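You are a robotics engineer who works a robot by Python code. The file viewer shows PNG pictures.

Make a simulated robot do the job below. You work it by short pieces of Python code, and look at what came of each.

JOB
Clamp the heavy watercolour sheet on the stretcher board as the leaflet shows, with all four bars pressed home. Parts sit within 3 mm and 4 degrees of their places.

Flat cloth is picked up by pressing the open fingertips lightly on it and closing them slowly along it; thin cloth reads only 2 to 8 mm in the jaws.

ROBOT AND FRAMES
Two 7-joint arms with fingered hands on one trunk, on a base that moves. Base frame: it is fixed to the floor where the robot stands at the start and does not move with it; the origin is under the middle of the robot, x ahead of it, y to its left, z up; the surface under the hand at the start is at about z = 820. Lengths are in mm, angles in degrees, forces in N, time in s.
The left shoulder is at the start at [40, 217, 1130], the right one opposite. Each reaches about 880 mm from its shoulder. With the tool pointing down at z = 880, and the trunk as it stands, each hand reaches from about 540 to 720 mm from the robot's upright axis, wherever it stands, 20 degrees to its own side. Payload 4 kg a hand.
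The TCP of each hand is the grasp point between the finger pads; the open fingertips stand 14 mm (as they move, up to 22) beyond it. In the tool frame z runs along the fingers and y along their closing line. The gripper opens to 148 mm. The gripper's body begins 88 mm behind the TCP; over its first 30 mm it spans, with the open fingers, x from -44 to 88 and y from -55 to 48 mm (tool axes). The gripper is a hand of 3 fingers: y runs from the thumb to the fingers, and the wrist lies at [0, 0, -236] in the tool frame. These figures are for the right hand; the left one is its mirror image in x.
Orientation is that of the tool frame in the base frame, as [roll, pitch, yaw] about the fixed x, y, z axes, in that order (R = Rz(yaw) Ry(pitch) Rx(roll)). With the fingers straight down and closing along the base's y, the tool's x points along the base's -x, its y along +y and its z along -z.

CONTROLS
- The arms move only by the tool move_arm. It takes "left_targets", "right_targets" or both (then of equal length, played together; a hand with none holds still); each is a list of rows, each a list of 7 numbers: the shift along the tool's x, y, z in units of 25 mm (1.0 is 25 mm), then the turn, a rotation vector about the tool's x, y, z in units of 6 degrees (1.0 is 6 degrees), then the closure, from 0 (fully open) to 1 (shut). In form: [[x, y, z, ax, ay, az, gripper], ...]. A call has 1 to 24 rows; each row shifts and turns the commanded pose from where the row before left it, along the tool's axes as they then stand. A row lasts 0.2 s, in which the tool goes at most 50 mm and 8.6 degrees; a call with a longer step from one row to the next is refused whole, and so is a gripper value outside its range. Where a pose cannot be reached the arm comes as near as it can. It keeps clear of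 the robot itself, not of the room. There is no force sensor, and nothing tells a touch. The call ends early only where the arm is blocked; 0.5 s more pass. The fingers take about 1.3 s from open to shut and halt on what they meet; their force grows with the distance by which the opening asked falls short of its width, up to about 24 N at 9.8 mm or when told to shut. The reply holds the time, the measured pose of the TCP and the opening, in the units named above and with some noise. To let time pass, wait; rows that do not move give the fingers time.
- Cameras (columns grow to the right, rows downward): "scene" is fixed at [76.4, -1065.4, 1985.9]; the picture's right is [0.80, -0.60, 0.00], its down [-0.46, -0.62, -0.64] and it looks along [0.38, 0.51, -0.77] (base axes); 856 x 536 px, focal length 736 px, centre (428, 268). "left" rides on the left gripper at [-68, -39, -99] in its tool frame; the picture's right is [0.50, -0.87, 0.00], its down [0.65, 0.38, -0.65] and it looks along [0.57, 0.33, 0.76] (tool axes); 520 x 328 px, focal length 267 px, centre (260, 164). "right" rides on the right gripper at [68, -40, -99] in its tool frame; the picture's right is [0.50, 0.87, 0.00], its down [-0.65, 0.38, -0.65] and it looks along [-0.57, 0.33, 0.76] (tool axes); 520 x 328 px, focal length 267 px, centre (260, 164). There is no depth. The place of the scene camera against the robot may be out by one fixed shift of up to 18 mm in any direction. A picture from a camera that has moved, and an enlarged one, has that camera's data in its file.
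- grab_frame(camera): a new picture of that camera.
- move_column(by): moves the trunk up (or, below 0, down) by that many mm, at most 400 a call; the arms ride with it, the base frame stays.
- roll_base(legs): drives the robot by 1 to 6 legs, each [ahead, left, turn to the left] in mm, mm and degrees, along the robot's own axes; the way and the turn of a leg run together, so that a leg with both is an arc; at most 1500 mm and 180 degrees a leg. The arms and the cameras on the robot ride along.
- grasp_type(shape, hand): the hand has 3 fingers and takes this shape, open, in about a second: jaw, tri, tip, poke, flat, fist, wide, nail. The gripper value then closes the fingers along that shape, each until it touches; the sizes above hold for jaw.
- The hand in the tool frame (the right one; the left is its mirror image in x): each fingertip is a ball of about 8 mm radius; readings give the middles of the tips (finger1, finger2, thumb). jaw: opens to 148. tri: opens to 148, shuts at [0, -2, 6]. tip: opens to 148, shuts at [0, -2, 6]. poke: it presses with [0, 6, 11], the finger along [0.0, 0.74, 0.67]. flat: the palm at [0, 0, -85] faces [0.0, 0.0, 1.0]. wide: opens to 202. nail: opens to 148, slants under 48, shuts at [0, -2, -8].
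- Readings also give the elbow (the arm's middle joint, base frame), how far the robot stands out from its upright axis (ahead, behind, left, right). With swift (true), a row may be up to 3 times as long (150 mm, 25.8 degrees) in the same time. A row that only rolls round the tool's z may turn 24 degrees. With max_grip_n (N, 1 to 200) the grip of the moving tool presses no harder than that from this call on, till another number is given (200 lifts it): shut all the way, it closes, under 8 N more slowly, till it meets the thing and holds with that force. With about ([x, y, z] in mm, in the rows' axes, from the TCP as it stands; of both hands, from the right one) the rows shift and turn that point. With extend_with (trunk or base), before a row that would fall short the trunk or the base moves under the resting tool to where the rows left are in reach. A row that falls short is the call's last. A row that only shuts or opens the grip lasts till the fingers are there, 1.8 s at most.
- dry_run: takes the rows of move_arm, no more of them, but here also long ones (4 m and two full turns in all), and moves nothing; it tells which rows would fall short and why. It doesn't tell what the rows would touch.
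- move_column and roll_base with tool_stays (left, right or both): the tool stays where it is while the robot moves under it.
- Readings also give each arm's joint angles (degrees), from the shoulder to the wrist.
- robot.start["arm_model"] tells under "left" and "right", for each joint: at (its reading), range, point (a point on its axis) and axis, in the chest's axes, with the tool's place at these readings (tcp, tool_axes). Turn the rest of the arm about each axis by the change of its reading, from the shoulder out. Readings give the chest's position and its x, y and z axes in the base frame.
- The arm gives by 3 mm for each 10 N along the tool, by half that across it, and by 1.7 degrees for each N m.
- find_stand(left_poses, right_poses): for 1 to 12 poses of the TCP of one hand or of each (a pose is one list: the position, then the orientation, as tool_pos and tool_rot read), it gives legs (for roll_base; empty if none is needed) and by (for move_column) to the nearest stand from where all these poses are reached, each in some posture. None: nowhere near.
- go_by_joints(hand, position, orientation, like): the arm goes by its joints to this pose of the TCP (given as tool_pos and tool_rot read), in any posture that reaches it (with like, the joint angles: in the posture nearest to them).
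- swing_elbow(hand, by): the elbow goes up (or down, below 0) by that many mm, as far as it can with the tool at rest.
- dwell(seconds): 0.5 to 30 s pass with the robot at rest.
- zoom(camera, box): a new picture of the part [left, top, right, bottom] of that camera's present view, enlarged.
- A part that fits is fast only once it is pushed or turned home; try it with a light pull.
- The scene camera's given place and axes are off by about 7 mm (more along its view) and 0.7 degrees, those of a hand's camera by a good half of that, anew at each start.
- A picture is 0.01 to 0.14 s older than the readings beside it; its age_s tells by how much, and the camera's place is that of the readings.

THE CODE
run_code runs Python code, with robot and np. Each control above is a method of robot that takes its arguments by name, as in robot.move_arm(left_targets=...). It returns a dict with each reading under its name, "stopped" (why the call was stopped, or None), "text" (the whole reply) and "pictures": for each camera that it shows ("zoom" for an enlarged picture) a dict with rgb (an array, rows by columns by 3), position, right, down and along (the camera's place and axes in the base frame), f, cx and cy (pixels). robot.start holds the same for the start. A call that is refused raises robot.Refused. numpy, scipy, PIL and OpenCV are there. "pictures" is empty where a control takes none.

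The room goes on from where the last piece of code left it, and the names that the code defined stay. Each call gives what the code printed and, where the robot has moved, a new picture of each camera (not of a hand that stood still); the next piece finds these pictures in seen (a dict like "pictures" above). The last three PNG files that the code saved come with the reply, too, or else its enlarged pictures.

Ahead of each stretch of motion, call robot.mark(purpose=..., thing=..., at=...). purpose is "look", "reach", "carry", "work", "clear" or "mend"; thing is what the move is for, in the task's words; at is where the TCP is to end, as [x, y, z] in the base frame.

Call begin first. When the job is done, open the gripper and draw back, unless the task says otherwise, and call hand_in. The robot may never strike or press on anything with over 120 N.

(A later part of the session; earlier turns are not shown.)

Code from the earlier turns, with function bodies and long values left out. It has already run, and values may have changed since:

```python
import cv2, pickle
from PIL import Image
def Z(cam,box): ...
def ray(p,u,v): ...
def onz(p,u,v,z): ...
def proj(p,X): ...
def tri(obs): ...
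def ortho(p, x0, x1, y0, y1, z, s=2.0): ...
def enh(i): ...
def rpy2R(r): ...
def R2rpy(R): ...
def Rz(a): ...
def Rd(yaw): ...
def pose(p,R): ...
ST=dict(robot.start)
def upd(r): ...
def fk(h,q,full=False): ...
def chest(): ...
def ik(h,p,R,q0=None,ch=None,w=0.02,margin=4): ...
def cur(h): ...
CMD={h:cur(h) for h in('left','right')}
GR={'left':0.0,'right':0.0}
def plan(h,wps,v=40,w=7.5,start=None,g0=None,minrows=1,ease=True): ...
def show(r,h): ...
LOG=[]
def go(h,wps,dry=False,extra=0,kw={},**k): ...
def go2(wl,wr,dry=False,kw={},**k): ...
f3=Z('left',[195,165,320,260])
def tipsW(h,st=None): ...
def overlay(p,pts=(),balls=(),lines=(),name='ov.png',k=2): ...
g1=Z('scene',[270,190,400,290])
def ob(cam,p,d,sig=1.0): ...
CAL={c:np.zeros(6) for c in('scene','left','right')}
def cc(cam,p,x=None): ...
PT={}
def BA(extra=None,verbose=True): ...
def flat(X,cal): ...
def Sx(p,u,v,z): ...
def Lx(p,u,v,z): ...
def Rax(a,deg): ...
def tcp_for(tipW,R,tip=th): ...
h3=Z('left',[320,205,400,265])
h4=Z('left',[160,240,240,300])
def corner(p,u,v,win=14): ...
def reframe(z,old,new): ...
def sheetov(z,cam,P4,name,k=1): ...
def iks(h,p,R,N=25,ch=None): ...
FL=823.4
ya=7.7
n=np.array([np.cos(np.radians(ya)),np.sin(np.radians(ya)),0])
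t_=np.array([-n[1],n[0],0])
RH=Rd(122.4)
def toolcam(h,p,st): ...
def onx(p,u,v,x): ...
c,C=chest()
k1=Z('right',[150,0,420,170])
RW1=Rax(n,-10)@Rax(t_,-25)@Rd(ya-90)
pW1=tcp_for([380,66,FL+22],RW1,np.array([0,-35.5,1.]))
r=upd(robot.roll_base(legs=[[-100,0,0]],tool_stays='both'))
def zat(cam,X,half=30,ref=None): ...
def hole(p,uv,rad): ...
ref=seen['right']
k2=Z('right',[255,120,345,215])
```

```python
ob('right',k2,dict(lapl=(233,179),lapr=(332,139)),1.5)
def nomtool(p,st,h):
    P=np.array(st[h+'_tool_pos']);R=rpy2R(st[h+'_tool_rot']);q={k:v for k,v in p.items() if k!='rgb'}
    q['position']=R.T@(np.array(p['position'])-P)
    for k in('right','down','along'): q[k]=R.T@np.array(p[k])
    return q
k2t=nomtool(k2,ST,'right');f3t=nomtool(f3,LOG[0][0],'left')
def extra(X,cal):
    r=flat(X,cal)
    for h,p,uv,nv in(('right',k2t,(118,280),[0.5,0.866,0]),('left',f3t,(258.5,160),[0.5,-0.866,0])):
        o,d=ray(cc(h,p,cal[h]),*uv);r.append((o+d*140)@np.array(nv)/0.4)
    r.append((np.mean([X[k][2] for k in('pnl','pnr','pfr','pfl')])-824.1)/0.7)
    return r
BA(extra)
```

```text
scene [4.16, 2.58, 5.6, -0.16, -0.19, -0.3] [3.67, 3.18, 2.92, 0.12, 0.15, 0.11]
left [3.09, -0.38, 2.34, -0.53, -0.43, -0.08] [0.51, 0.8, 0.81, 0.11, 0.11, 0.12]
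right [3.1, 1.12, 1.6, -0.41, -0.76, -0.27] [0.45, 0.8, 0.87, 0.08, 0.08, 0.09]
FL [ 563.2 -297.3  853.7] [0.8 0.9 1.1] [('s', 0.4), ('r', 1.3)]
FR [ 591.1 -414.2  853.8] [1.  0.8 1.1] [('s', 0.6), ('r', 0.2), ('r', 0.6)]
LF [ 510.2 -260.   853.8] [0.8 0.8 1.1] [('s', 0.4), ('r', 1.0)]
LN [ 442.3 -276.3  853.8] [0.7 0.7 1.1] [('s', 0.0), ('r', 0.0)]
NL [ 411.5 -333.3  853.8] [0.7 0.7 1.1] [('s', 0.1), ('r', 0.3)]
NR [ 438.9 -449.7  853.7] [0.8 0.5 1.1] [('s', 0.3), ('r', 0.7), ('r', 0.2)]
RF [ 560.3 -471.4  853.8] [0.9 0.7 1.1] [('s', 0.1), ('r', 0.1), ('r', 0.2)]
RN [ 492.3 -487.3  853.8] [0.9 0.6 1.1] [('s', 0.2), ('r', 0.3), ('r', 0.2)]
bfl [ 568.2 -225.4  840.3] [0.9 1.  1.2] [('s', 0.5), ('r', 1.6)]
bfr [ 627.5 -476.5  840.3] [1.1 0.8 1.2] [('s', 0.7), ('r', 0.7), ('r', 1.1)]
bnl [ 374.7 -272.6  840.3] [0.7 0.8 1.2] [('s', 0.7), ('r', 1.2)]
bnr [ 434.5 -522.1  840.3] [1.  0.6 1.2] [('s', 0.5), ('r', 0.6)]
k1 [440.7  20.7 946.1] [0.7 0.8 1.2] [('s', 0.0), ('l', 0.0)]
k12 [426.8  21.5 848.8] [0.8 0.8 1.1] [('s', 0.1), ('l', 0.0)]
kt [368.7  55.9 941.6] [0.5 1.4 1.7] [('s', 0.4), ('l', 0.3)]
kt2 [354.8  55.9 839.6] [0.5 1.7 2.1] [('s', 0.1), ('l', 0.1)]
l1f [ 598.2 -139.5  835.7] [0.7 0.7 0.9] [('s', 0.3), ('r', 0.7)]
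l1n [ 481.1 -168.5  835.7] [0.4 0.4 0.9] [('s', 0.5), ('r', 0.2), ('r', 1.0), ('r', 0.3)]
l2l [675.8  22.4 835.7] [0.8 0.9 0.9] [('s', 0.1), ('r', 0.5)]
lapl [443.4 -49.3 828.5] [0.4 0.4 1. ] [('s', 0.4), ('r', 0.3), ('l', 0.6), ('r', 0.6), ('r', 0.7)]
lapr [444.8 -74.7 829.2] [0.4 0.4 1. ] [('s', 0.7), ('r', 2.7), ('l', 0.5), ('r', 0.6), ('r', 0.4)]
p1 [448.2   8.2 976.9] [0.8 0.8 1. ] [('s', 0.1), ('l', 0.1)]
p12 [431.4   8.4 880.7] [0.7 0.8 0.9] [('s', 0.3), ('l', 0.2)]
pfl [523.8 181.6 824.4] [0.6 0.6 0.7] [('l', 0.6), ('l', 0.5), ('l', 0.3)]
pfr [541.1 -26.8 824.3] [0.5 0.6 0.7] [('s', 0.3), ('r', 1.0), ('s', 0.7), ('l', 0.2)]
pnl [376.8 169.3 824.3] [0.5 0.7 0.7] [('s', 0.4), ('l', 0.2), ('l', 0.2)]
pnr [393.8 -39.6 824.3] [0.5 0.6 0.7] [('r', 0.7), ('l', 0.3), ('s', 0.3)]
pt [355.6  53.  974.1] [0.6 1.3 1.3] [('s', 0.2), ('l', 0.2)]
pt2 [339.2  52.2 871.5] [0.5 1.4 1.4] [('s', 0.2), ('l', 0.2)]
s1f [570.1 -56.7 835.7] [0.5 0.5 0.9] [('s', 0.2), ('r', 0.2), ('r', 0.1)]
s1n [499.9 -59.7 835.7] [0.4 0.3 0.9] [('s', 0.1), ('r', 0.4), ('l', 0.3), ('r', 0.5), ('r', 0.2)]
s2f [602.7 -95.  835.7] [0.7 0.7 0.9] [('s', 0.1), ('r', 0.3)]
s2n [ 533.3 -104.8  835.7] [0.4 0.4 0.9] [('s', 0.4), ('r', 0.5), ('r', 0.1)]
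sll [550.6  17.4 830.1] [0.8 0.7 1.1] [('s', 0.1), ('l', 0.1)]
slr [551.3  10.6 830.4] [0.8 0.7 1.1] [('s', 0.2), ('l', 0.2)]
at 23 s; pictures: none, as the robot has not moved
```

```python
FL=823.6
def resync(h):
    CMD[h]=cur(h)
resync('left');resync('right')
RW=Rax(n,-14)@Rax(t_,-32)@Rd(ya-90);thL=np.array([0,-35.5,-3.4])
pW=tcp_for([377,68,FL+16],RW,thL)
pG=np.array([516,-49.3,840.5])
robot.mark(purpose='reach',thing='short bar',at=pG.tolist())
r=go2([(pW,RW,None)],[(pG+[0,0,22],RH,0.675),(pG,RH,None)],v=16)
print(tipsW('left'),tipsW('right'))
k2=Z('right',[150,40,420,210]);k3=Z('scene',[255,175,365,255])
```

```text
left t 24.1 stop None pos [408.6  76.  854.3] err [ 0.5 -0.1 -0.8] roterr [-0.1 -0.   0.2] w 53.1 tips [[-29.1, 17.5, -4.1], [30.2, 17.4, -3.6], [0.0, -35.5, -3.4]] q [95.1, 28.9, -113.0, 125.2, -159.4, 83.6, -82.7]
right t 24.1 stop None pos [516.5 -50.  839.6] err [ 0.5 -0.7 -0.9] roterr [ 0.1  0.1 -0.2] w 48.7 tips [[26.6, 16.2, 5.8], [-27.5, 15.7, 4.9], [-0.3, -31.6, 6.1]] q [94.0, 6.4, -111.2, 56.5, -101.3, 89.2, -11.1]
[[424.6  52.9 873.8]
 [416.9 109.7 858.8]
 [377.5  67.8 838.9]] [[517.  -81.1 833.8]
 [488.6 -35.1 834.7]
 [543.1 -32.9 833.5]]
at 24 s; pictures: scene, right, left, 126_zoom.png, 127_zoom.png
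```

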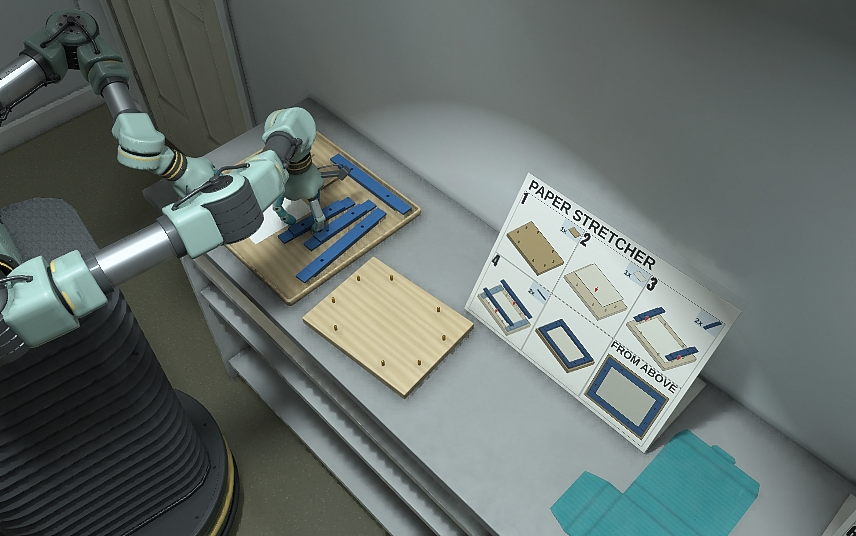

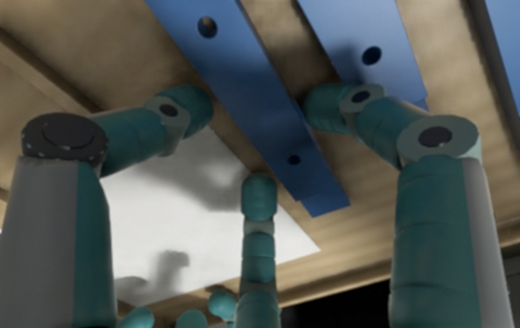

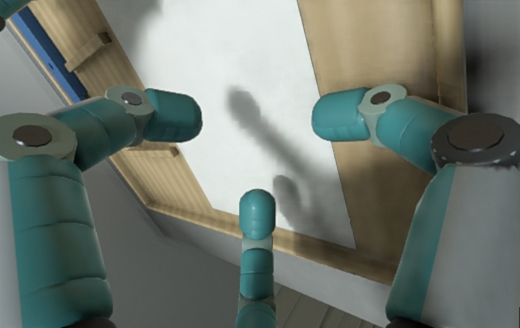

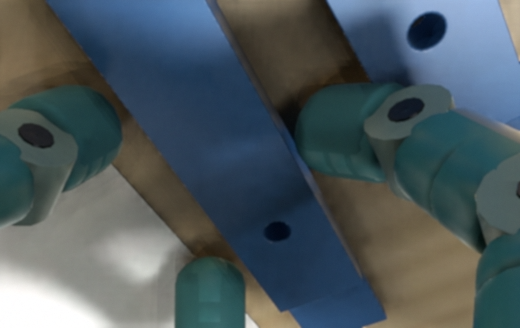

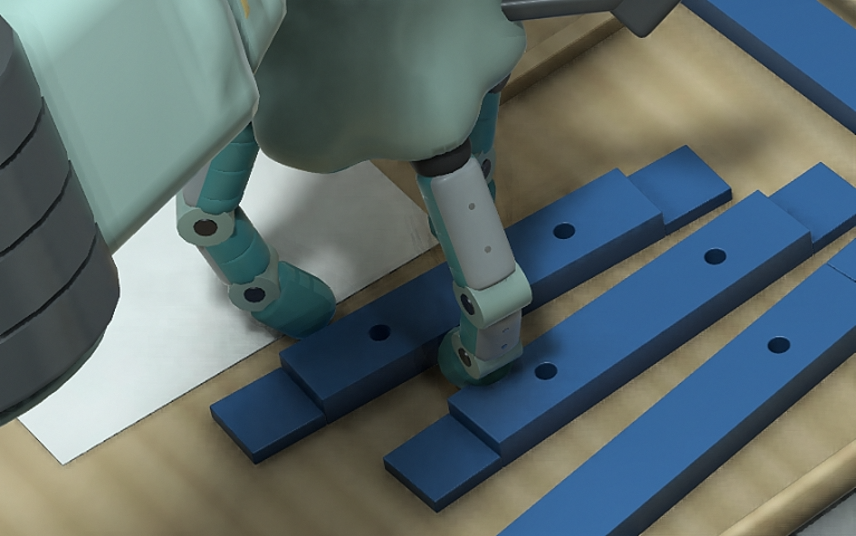

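```python
for k,uv in dict(s2n=(546,371),s2f=(715,256),s1n=(379,332),s1f=(564,231)).items():
    uv2,_=hole(k3,uv,9);print(k,Sx(k3,*uv2,835.7),PT[k])
robot.mark(purpose='reach',thing='short bar',at=pG.tolist())
r=upd(robot.move_arm(right_targets=[[0,0,0,0,0,0,1.0]],max_grip_n=10));GR['right']=1.0
show(r,'right');print(tipsW('right'))
k2=Z('right',[150,10,420,230]);k3=Z('scene',[255,175,365,255])
```

```text
s2n [532.3 -94.8 835.7] [ 533.3 -104.8  835.7]
s2f [602.5 -95.2 835.7] [602.7 -95.  835.7]
s1n [499.9 -59.9 835.7] [499.9 -59.7 835.7]
s1f [569.6 -56.7 835.7] [570.1 -56.7 835.7]
right t 25.0 stop None pos [516.2 -50.5 839.3] err [ 0.2 -1.2 -1.2] roterr [ 0.   0.1 -0.2] w 41.5 tips [[23.0, 12.6, 6.4], [-24.0, 12.6, 6.2], [0.2, -30.9, 6.4]] q [93.9, 6.4, -111.2, 56.5, -101.3, 89.2, -11.0]
[[517.8 -76.7 832.9]
 [492.7 -36.9 833.2]
 [542.4 -34.2 832.8]]
at 25 s; pictures: scene, right, 130_zoom.png, 131_zoom.png
```

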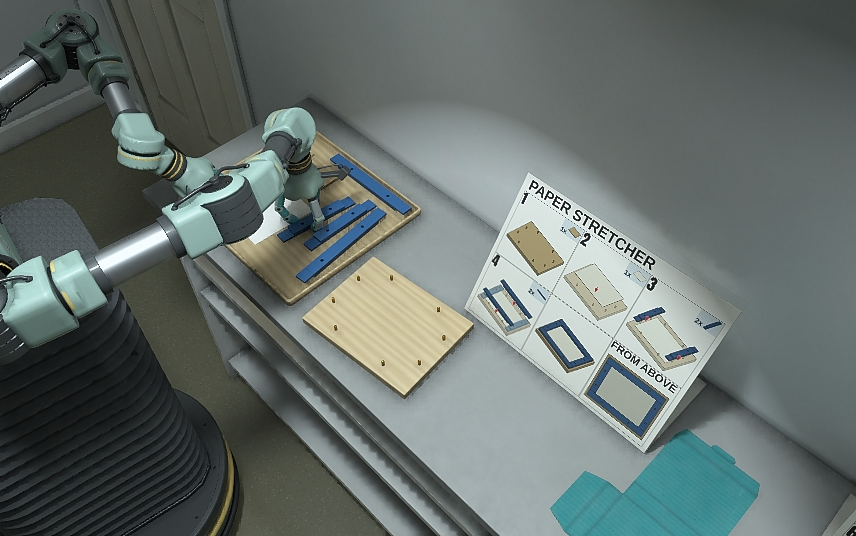

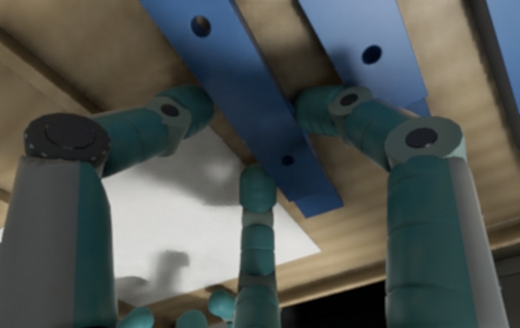

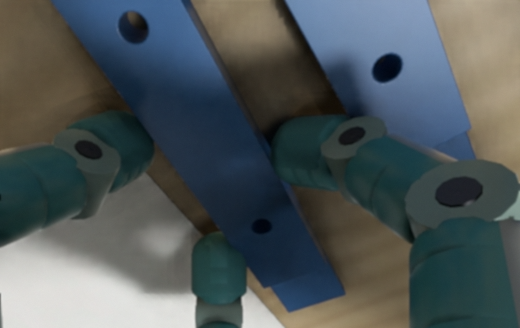

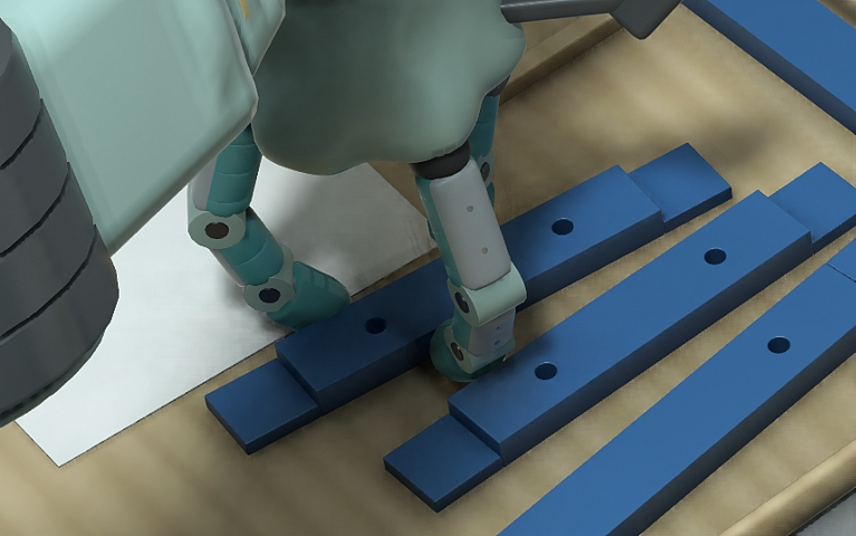

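```python
print('s2n',Sx(k3,546,371,835.7))
k4=Z('right',[270,165,360,265]);k5=Z('scene',[245,215,305,255])
R2=robot.grab_frame(camera='right')['pictures']['right']
k6=Z('right',[160,0,246,55])
print(k4['cx'],k4['cy'],k4['f'])
```

```text
s2n [ 533.2 -105.1  835.7]
79.6 -3.3 875.8
at 26 s; pictures: 133_zoom.png, 134_zoom.png, 136_zoom.png
```

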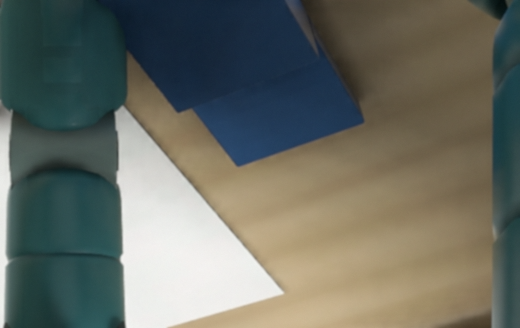

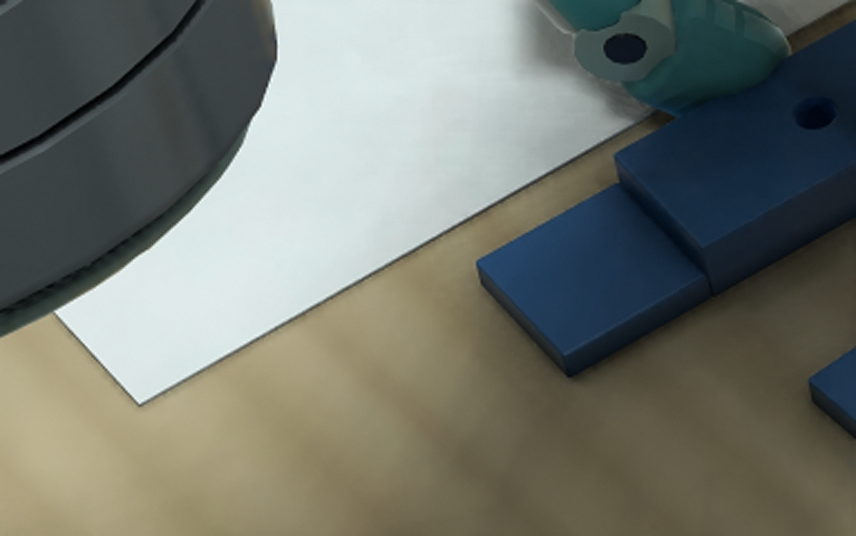

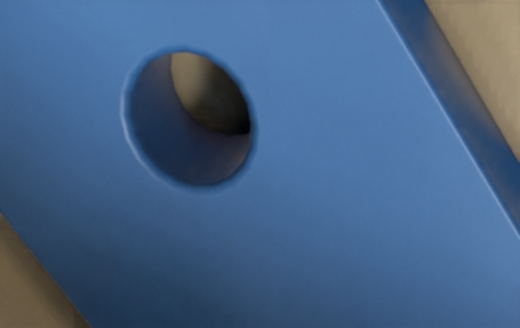

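```python
def T2(*a): return tri([(cc(c_,p),u,v) for c_,p,u,v in a])
B={}
for k,a in dict(lapl=(('scene',k5,477,262),('right',k4,238,166)),lapr=(('scene',k5,564,355),('right',k4,364,123)),bl=(('scene',k5,614,154),('right',k4,178,111)),br=(('scene',k5,704,247),('right',k4,319,55)),hn=(('scene',k5,813,113),('right',k2,262,226)),hf=(('scene',k3,563,227),('right',k6,189,118)),pnr=(('scene',k5,140,404),('right',k4,283,293))).items():
    X,e=T2(*a);B[k]=X;print(k,X,e)
for k,z,uvs in(('lapl',829.6,((477,262),(238,166))),('lapr',829.6,((564,355),(364,123))),('bl',835.7,((614,154),(178,111))),('br',835.7,((704,247),(319,55))),('pnr',824.3,((140,404),(283,293)))):
    print(k,Sx(k5,*uvs[0],z),onz(cc('right',k4),*uvs[1],z))
print('before (scene) lapl,lapr,bl,br',[Sx(g1,*uv,z) for uv,z in(((120,246),829.6),((156,281),829.6),((176,202),835.7),((210,238),835.7))])
print('edge',Sx(k5,650,115,824.3))
```

```text
lapl [446.9 -48.5 829.2] [0. 0.]
lapr [448.2 -74.1 829.4] [0.3 0.3]
bl [473.6 -46.7 835.1] [0.2 0.2]
br [475.2 -72.8 835. ] [0.7 0.7]
hn [502.2 -58.9 837.6] [0.6 0.6]
hf [574.1 -51.3 829.8] [1.9 1.9]
pnr [391.5 -39.4 825.4] [0.5 0.5]
lapl [446.8 -48.9 829.6] [447.5 -48.7 829.6]
lapr [448.1 -74.  829.6] [448.8 -74.4 829.6]
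bl [473.4 -47.  835.7] [474.6 -47.2 835.7]
br [474.9 -72.6 835.7] [476.6 -73.4 835.7]
pnr [391.8 -39.1 824.3] [388.9 -38.3 824.3]
before (scene) lapl,lapr,bl,br [array([443. , -50.8, 829.6]), array([445.3, -75.1, 829.6]), array([470.2, -48.8, 835.7]), array([471.3, -73.4, 835.7])]
edge [486.2 -32.9 824.3]
at 26 s; pictures: none, as the robot has not moved
```

```python
L_=robot.grab_frame(camera='left')['pictures']['left']
m1=Z('left',[310,215,410,290]);m2=Z('left',[140,170,250,245]);m3=Z('scene',[290,185,350,225])
print(Sx(k3,63,464,824.3),Sx(k3,59,466,824.3))
```

```text
[396.3 -39.4 824.3] [394.9 -39.4 824.3]
at 26 s; pictures: 138_zoom.png, 139_zoom.png, 140_zoom.png
```

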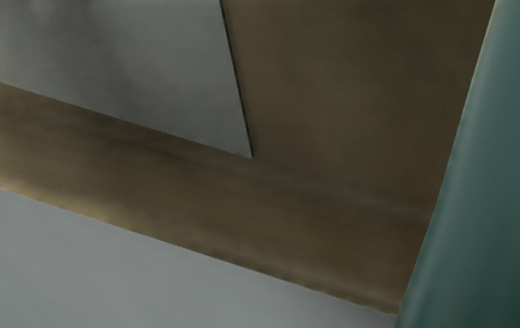

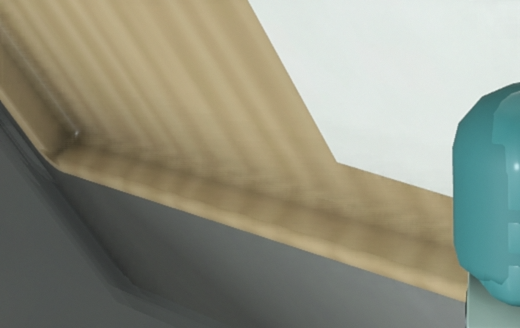

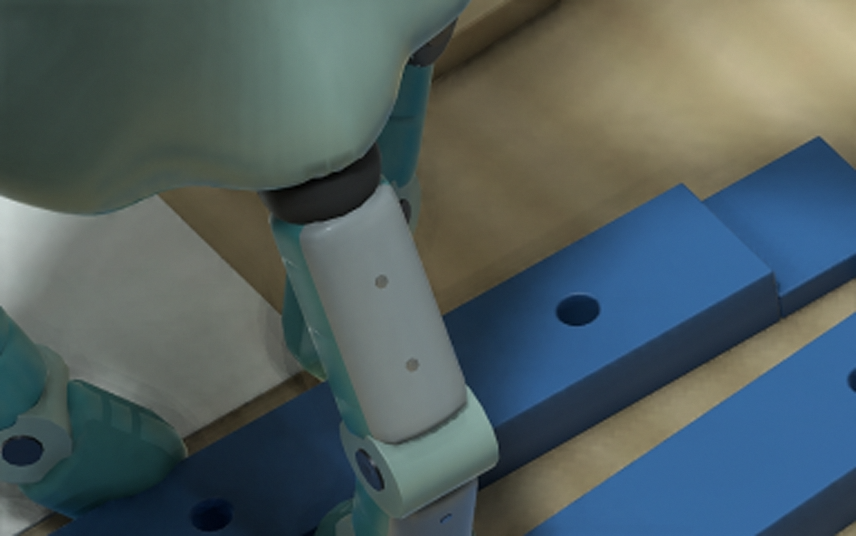

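```python
print('then',Sx(m3,577,309,835.7),Sx(m3,211,515,835.7),'L corners',Lx(m1,252,158,824.3),Lx(m2,337,162,824.3))
r=upd(robot.dwell(seconds=0.5));show(r,'right');print(tipsW('right'))
m3=Z('scene',[290,185,350,225]);k5=Z('scene',[245,215,305,255]);k2=Z('right',[150,10,420,260])
```

```text
then [573.4 -54.1 835.7] [503.2 -58.1 835.7] L corners [380.8 170.4 824.3] [527.3 180.1 824.3]
right t 26.6 stop None pos [518.2 -49.8 838.3] err [ 2.2 -0.5 -2.2] roterr [-0.1  0.1 -0.2] w 35.8 tips [[23.5, 10.6, 4.5], [-15.6, 4.6, 4.4], [-0.3, -22.1, 3.0]] q [93.9, 6.4, -111.3, 56.5, -101.4, 89.2, -11.0]
[[521.7 -75.3 833.8]
 [506.  -39.1 833.9]
 [536.7 -37.8 835.3]]
at 27 s; pictures: scene, right, 142_zoom.png, 143_zoom.png, 144_zoom.png
```

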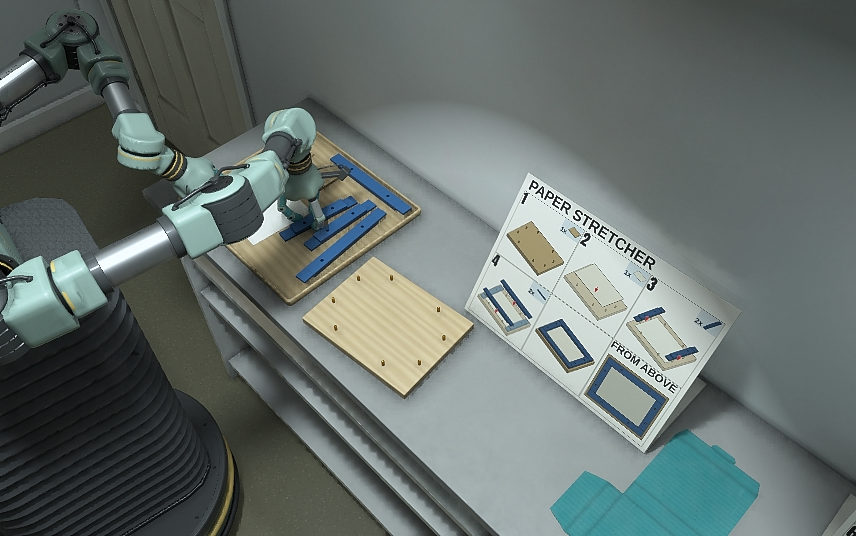

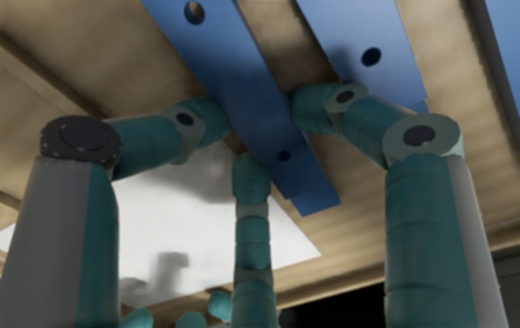

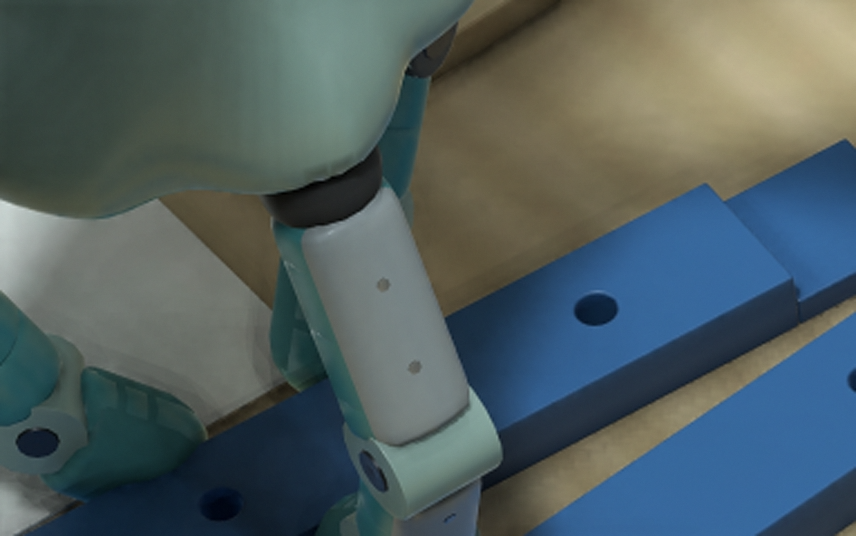

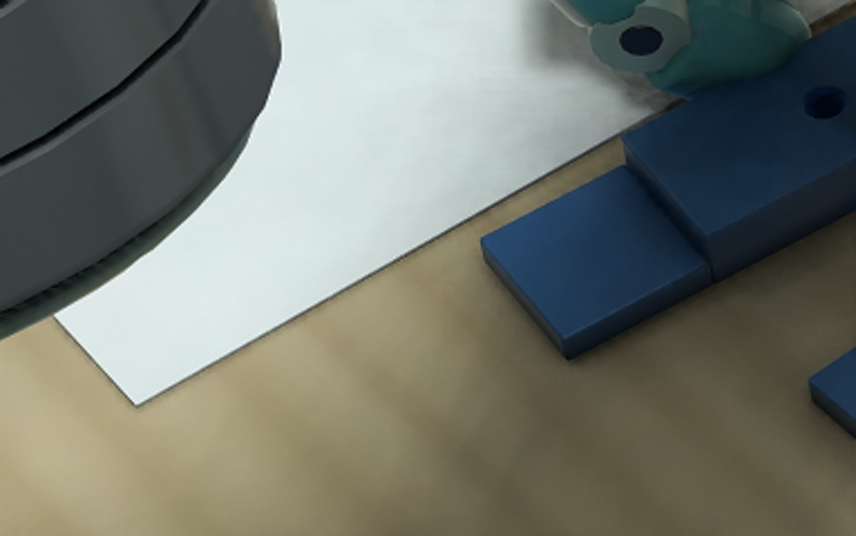

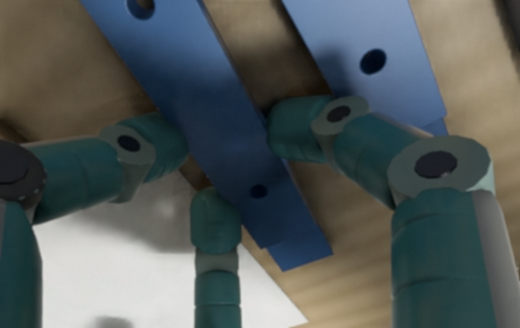

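```python
robot.mark(purpose='mend',thing='short bar',at=(pG+[0,0,1]).tolist())
r=upd(robot.move_arm(right_targets=[[0,0,0,0,0,0,0.69],[0,0,-1/25,0,0,0,0.69],[0,0,0,0,0,0,0.79],[0,0,0,0,0,0,0.79],[0,0,0,0,0,0,0.79]],max_grip_n=200));GR['right']=0.79
CMD['right']=(CMD['right'][0]+[0,0,1],CMD['right'][1])
show(r,'right');print(tipsW('right'))
m3=Z('scene',[290,185,350,225]);k5=Z('scene',[245,215,305,255]);k2=Z('right',[150,10,420,260])
```

```text
right t 29.4 stop None pos [517.9 -50.7 840.4] err [ 1.9 -1.4 -1.1] roterr [ 0.   0.1 -0.1] w 32.6 tips [[23.4, 13.6, 6.3], [-17.0, 8.0, 5.1], [0.1, -22.5, 4.8]] q [94.0, 6.5, -111.2, 56.8, -101.4, 89.2, -10.9]
[[518.9 -77.7 834.1]
 [502.  -40.6 835.3]
 [537.  -38.8 835.6]]
at 29 s; pictures: scene, right, 147_zoom.png, 148_zoom.png, 149_zoom.png
```

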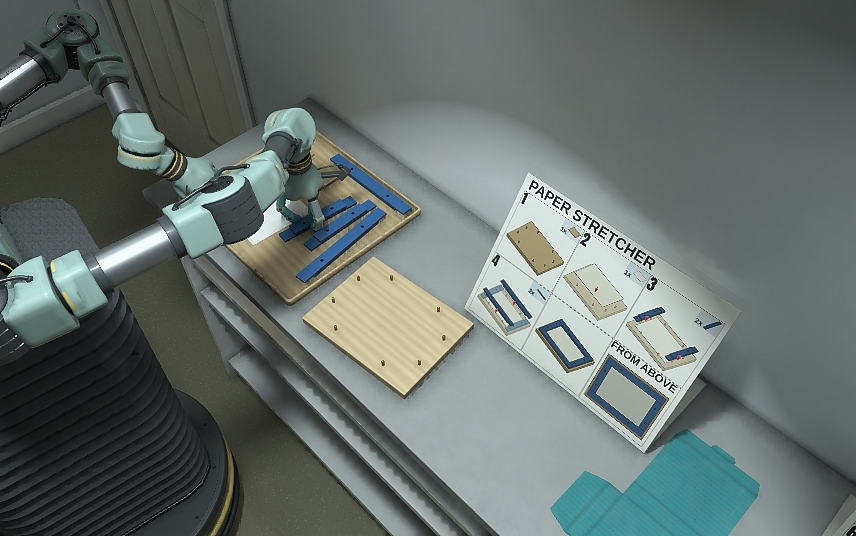

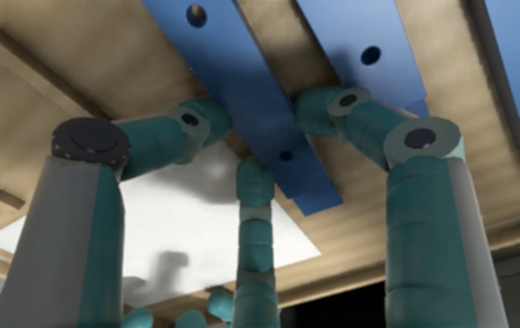

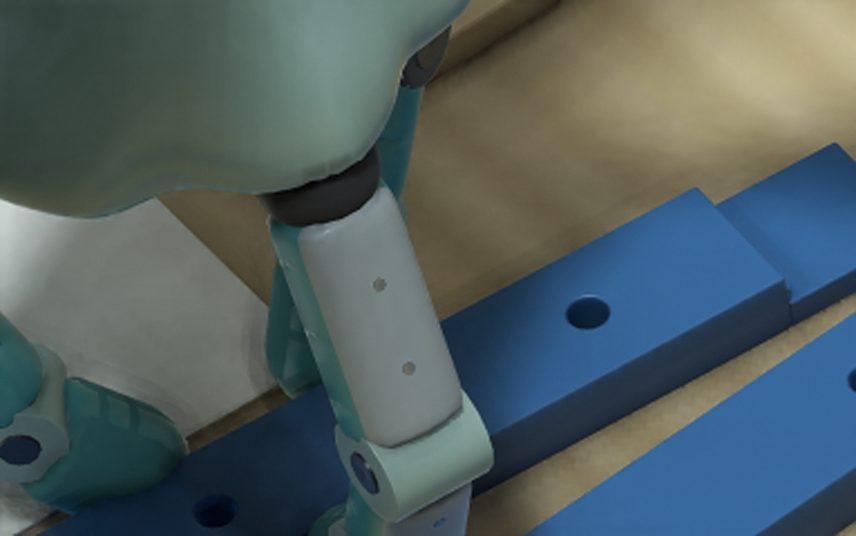

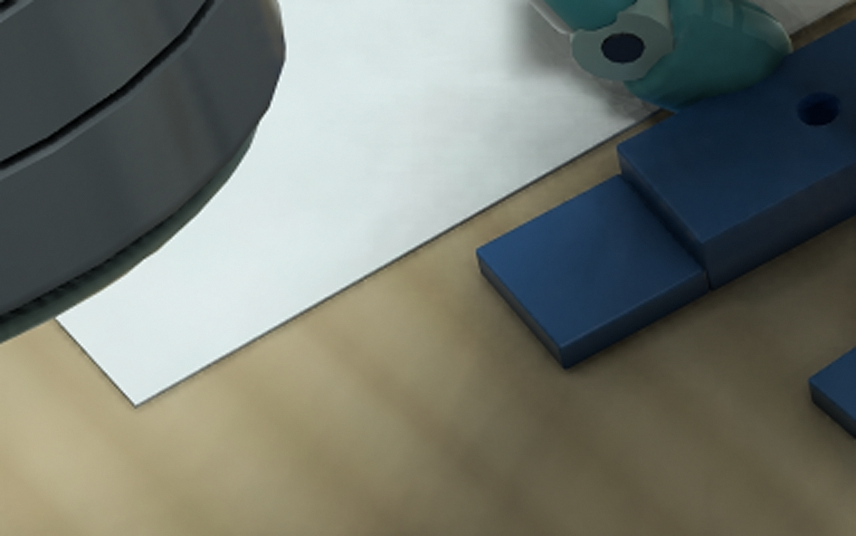

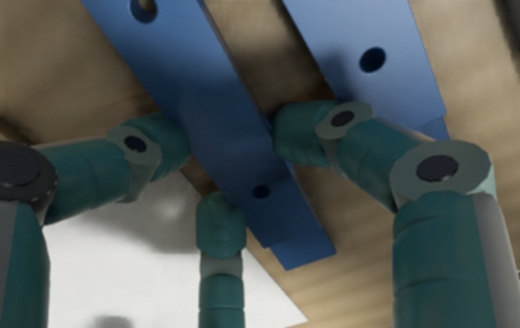

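```python
k5b=Z('scene',[245,215,305,255]);k4=Z('right',[270,165,360,265])
print(np.abs(k5b['rgb'].astype(int)-k5['rgb']).mean())
```

```text
0.7988874261868228
at 29 s; pictures: 151_zoom.png, 152_zoom.png
```

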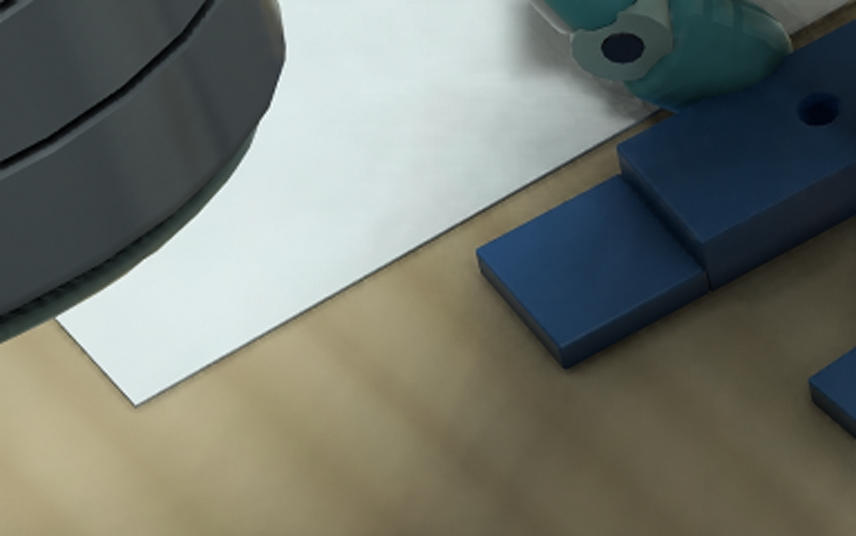

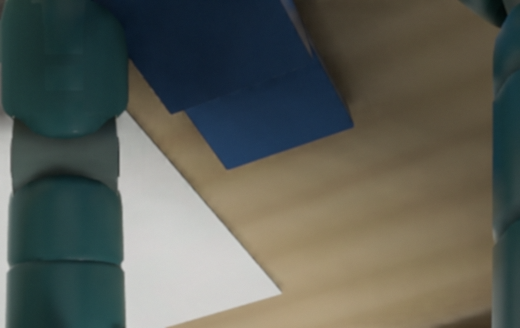

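```python
for k,a in dict(lapl=(('scene',k5b,477,252),('right',k4,227,169)),lapr=(('scene',k5b,561,348),('right',k4,353,127)),bl=(('scene',k5b,617,147),('right',k4,169,113)),pnr=(('scene',k5b,135,406),('right',k4,281,293))).items():
    X,e=T2(*a);B[k]=X;print(k,X,e)
dz=B['lapl'][2]-B['pnr'][2]+0.7-6;print('corner over floor',dz)
print('scene only',Sx(k5b,477,252,829.6+max(dz,0)),Sx(k5b,135,406,824.3))
```

```text
lapl [447.8 -46.2 829.5] [0.6 0.6]
lapr [448.5 -71.8 829.3] [0.3 0.3]
bl [474.6 -45.2 835.5] [0.4 0.4]
pnr [390.8 -38.3 824.7] [0.8 0.8]
corner over floor -0.4840530095587381
scene only [447.8 -47.  829.6] [390.9 -39.  824.3]
at 29 s; pictures: none, as the robot has not moved
```

```python
p0,R0=CMD['right'];K0=np.array([447.8,-47.0,823.9]);Kt=R0.T@(K0-p0)
RB=Rz(-7.4)@Rax([0,1,0],-3.5)@Rax([1,0,0],-2)@R0
def PK(K,R=None):
    R=RB if R is None else R
    return (np.array(K,float)-R@Kt,R,None)
zk=822.7
w=[PK([447.8,-41,zk]),PK([448,-34.5,zk]),PK([463,-30.5,zk])]
robot.mark(purpose='work',thing='watercolour sheet',at=w[-1][0].tolist())
r=go('right',w,v=3.5,w=2.5)
print(tipsW('right'))
k5=Z('scene',[250,208,315,252]);k4=Z('right',[230,150,360,280]);m1=Z('left',[150,170,410,300])
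```

```text
right t 32.5 stop None pos [531.4 -42.7 843.3] err [ 2.2 -1.9 -1.2] roterr [-0.2  0.  -0.3] w 34.1 tips [[23.5, 12.7, 5.9], [-16.5, 7.8, 3.8], [0.1, -22.5, 4.8]] q [94.3, 3.7, -112.2, 54.3, -103.8, 88.8, -2.1]
[[530.  -69.6 838.5]
 [517.7 -31.2 838.2]
 [552.1 -33.6 839.2]]
at 32 s; pictures: scene, right, 154_zoom.png, 155_zoom.png, 156_zoom.png
```

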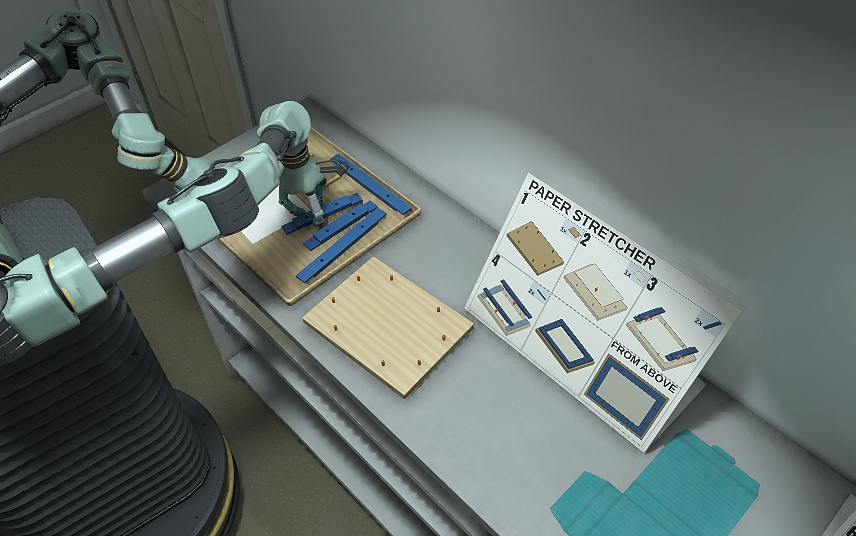

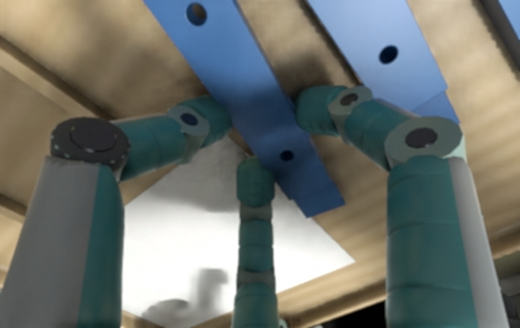

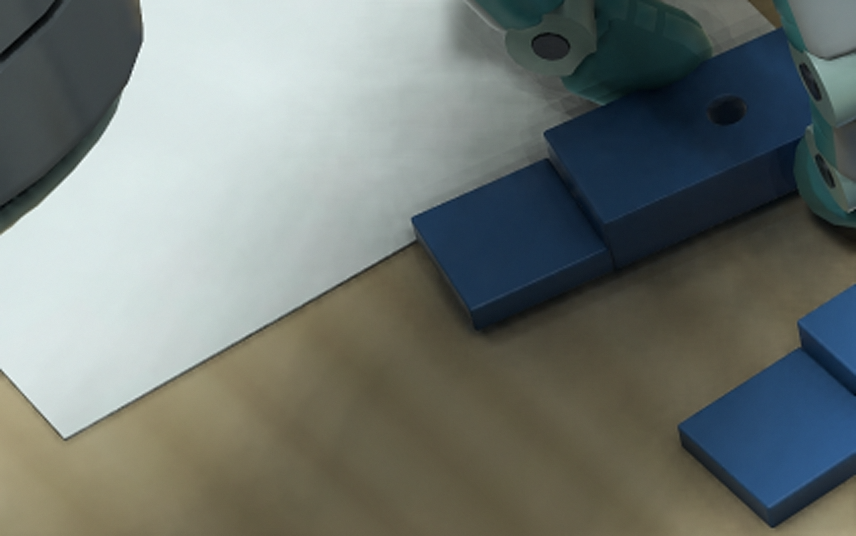

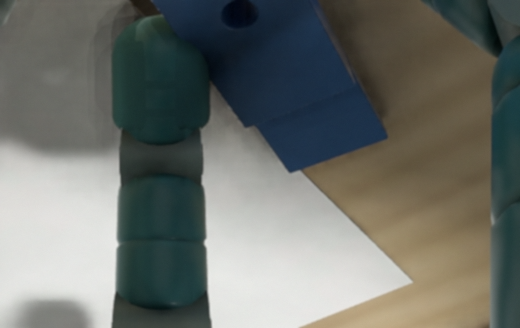

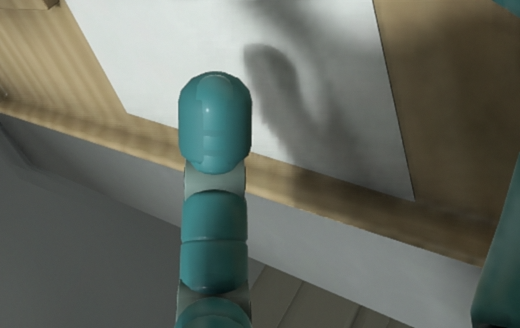

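```python
print('nr',Sx(k5,65,438,824.3),'edge at corner',Sx(k5,414,240,824.3),'lap top',Sx(k5,412,219,829.6))
m1=Z('left',[310,215,410,290]);m2=Z('left',[165,175,255,240])
for z,k in((m1,(252,158)),):
    print(Lx(z,*corner(z,*k,win=12),824.3),corner(z,*k,win=12))
im=ortho(cc('left',robot.zoom(camera='left',box=[150,170,410,300])['pictures']['zoom']),340,600,150,215,824.0,4)
Image.fromarray(np.clip(np.rot90(im,-1).astype(float)*1.5,0,255).astype(np.uint8)).save('a.png')
```

```text
nr [392.  -35.1 824.3] edge at corner [462.7 -30.4 824.3] lap top [463.1 -30.5 829.6]
[381.4 173.8 824.3] (248.89462280273438, 169.7405548095703)
at 32 s; pictures: a.png
```

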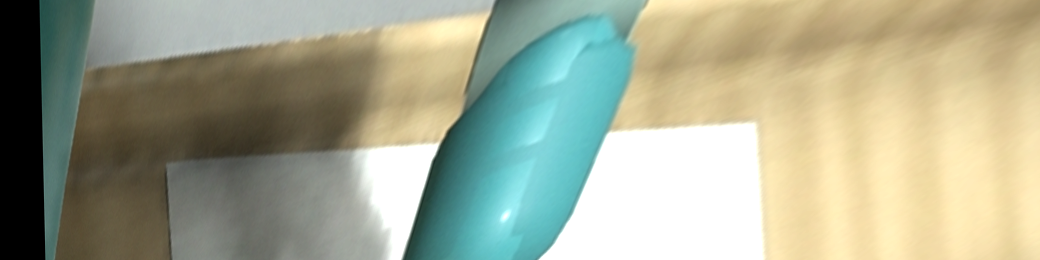

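```python
im=[ortho(cc('left',z),x0,x1,160,215,823.6,8) for z,x0,x1 in((h3,350,420),(h4,495,565))]
out=np.hstack([np.rot90(i,-1) for i in im]).astype(float);out=np.clip((out-60)*2.0,0,255).astype(np.uint8)
Image.fromarray(out).save('a.png')
print(cc('left',h3)['position'],cc('left',m1)['position'])
# silhouette (outer top) and wall base
for z,pts in((h3,[(200,322),(465,274)]),(h4,[(70,327),(470,250)]),(m1,[(0,188),(400,315)])):
    print([ (Lx(z,*p,833).round(1)) for p in pts])
```

```text
[362.7  -2.5 926.6] [331.9  16.5 928.9]
[array([390.7, 187.9, 833. ]), array([358.2, 184. , 833. ])]
[array([583.5, 216. , 833. ]), array([489.6, 202.7, 833. ])]
[array([423.5, 191.7, 833. ]), array([358.3, 181.9, 833. ])]
at 32 s; pictures: a.png
```

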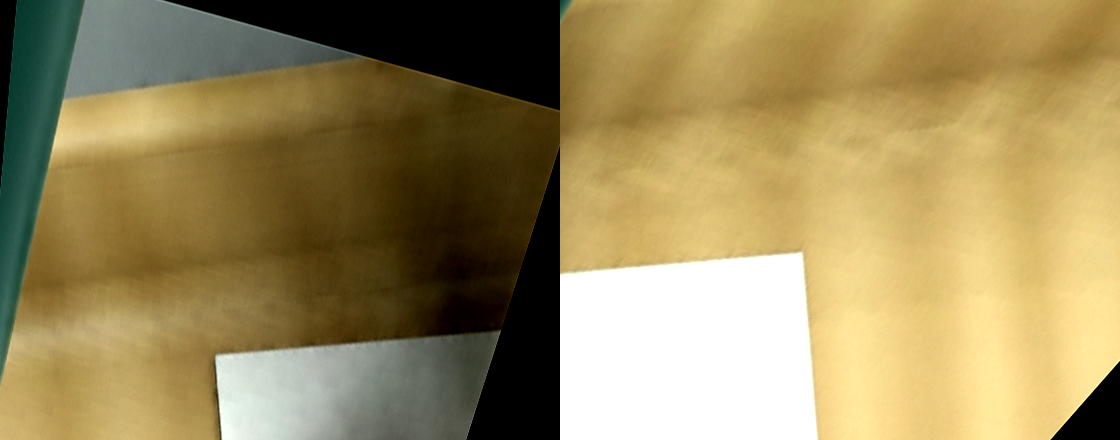

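```python
w=[PK([465,-22.1,zk]),PK([473.5,-18.8,zk])]
robot.mark(purpose='work',thing='watercolour sheet',at=w[-1][0].tolist())
r=go('right',w,v=3.5,w=2.5)
print(tipsW('right'))
k5=Z('scene',[250,203,315,247]);k4=Z('right',[230,150,360,280]);m1=Z('left',[310,215,410,290])
print('expected lap top',proj(cc('scene',k5),[473.5,-18.8,829.6]))
```

```text
right t 35.1 stop None pos [541.6 -29.5 843.5] err [ 1.9 -0.4 -1. ] roterr [-0.1 -0.1 -0.2] w 33.8 tips [[23.5, 12.7, 5.9], [-15.7, 7.3, 3.9], [0.6, -20.9, 4.2]] q [93.4, 0.0, -112.3, 47.0, -102.9, 90.0, -6.2]
[[540.2 -56.4 838.7]
 [528.7 -18.5 838.4]
 [561.  -21.5 840. ]]
expected lap top [430.8 214.3]
at 35 s; pictures: scene, right, 162_zoom.png, 163_zoom.png, 164_zoom.png
```

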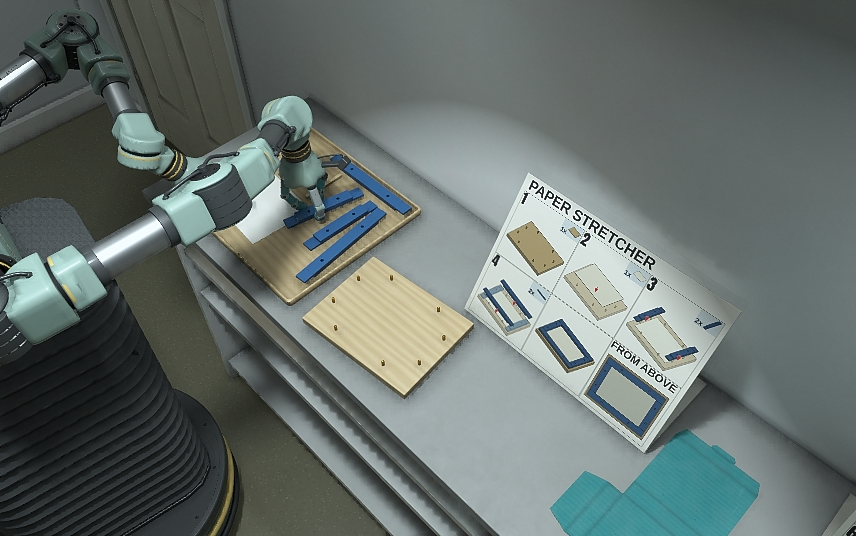

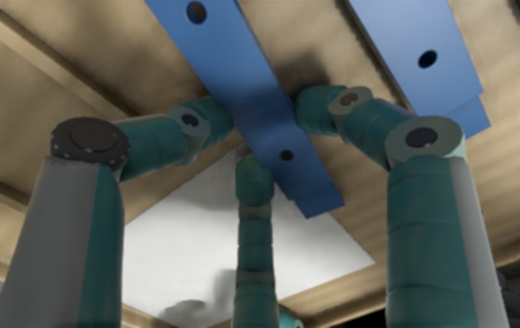

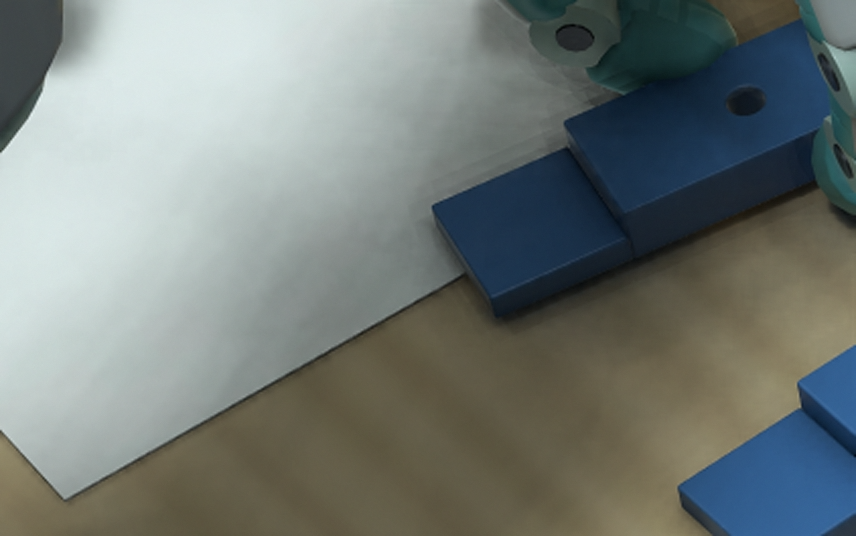

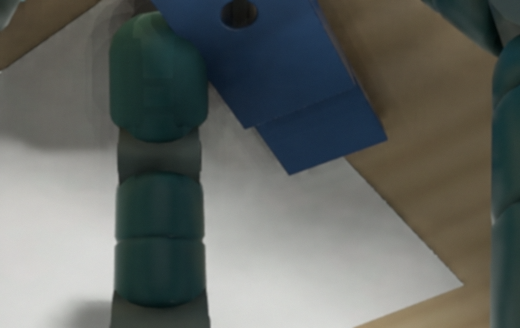

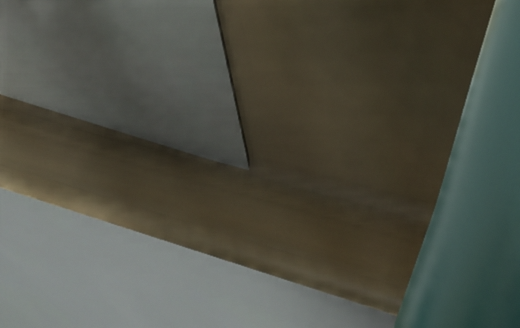

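```python
zk=822.4
w=[PK([472,-21,826.5]),PK([441,-35,826.5]),PK([438,-35.5,zk])]
robot.mark(purpose='mend',thing='watercolour sheet',at=w[-1][0].tolist())
r=go('right',w,v=8,w=2.5)
k5=Z('scene',[245,212,305,252]);k4=Z('right',[275,180,362,240]);m1=Z('left',[310,215,410,290])
print('expected lap top',proj(cc('scene',k5),[438,-35.5,829.6]))
```

```text
right t 37.3 stop None pos [505.  -47.9 843.6] err [ 0.8 -2.1 -0.6] roterr [-0.1 -0.1 -0.3] w 30.4 tips [[23.5, 12.7, 5.9], [-15.7, 8.6, 4.9], [0.0, -21.3, 4.1]] q [95.8, 7.9, -112.1, 65.7, -105.6, 87.2, 5.7]
expected lap top [385.9 276.2]
at 37 s; pictures: scene, right, 167_zoom.png, 168_zoom.png, 169_zoom.png
```

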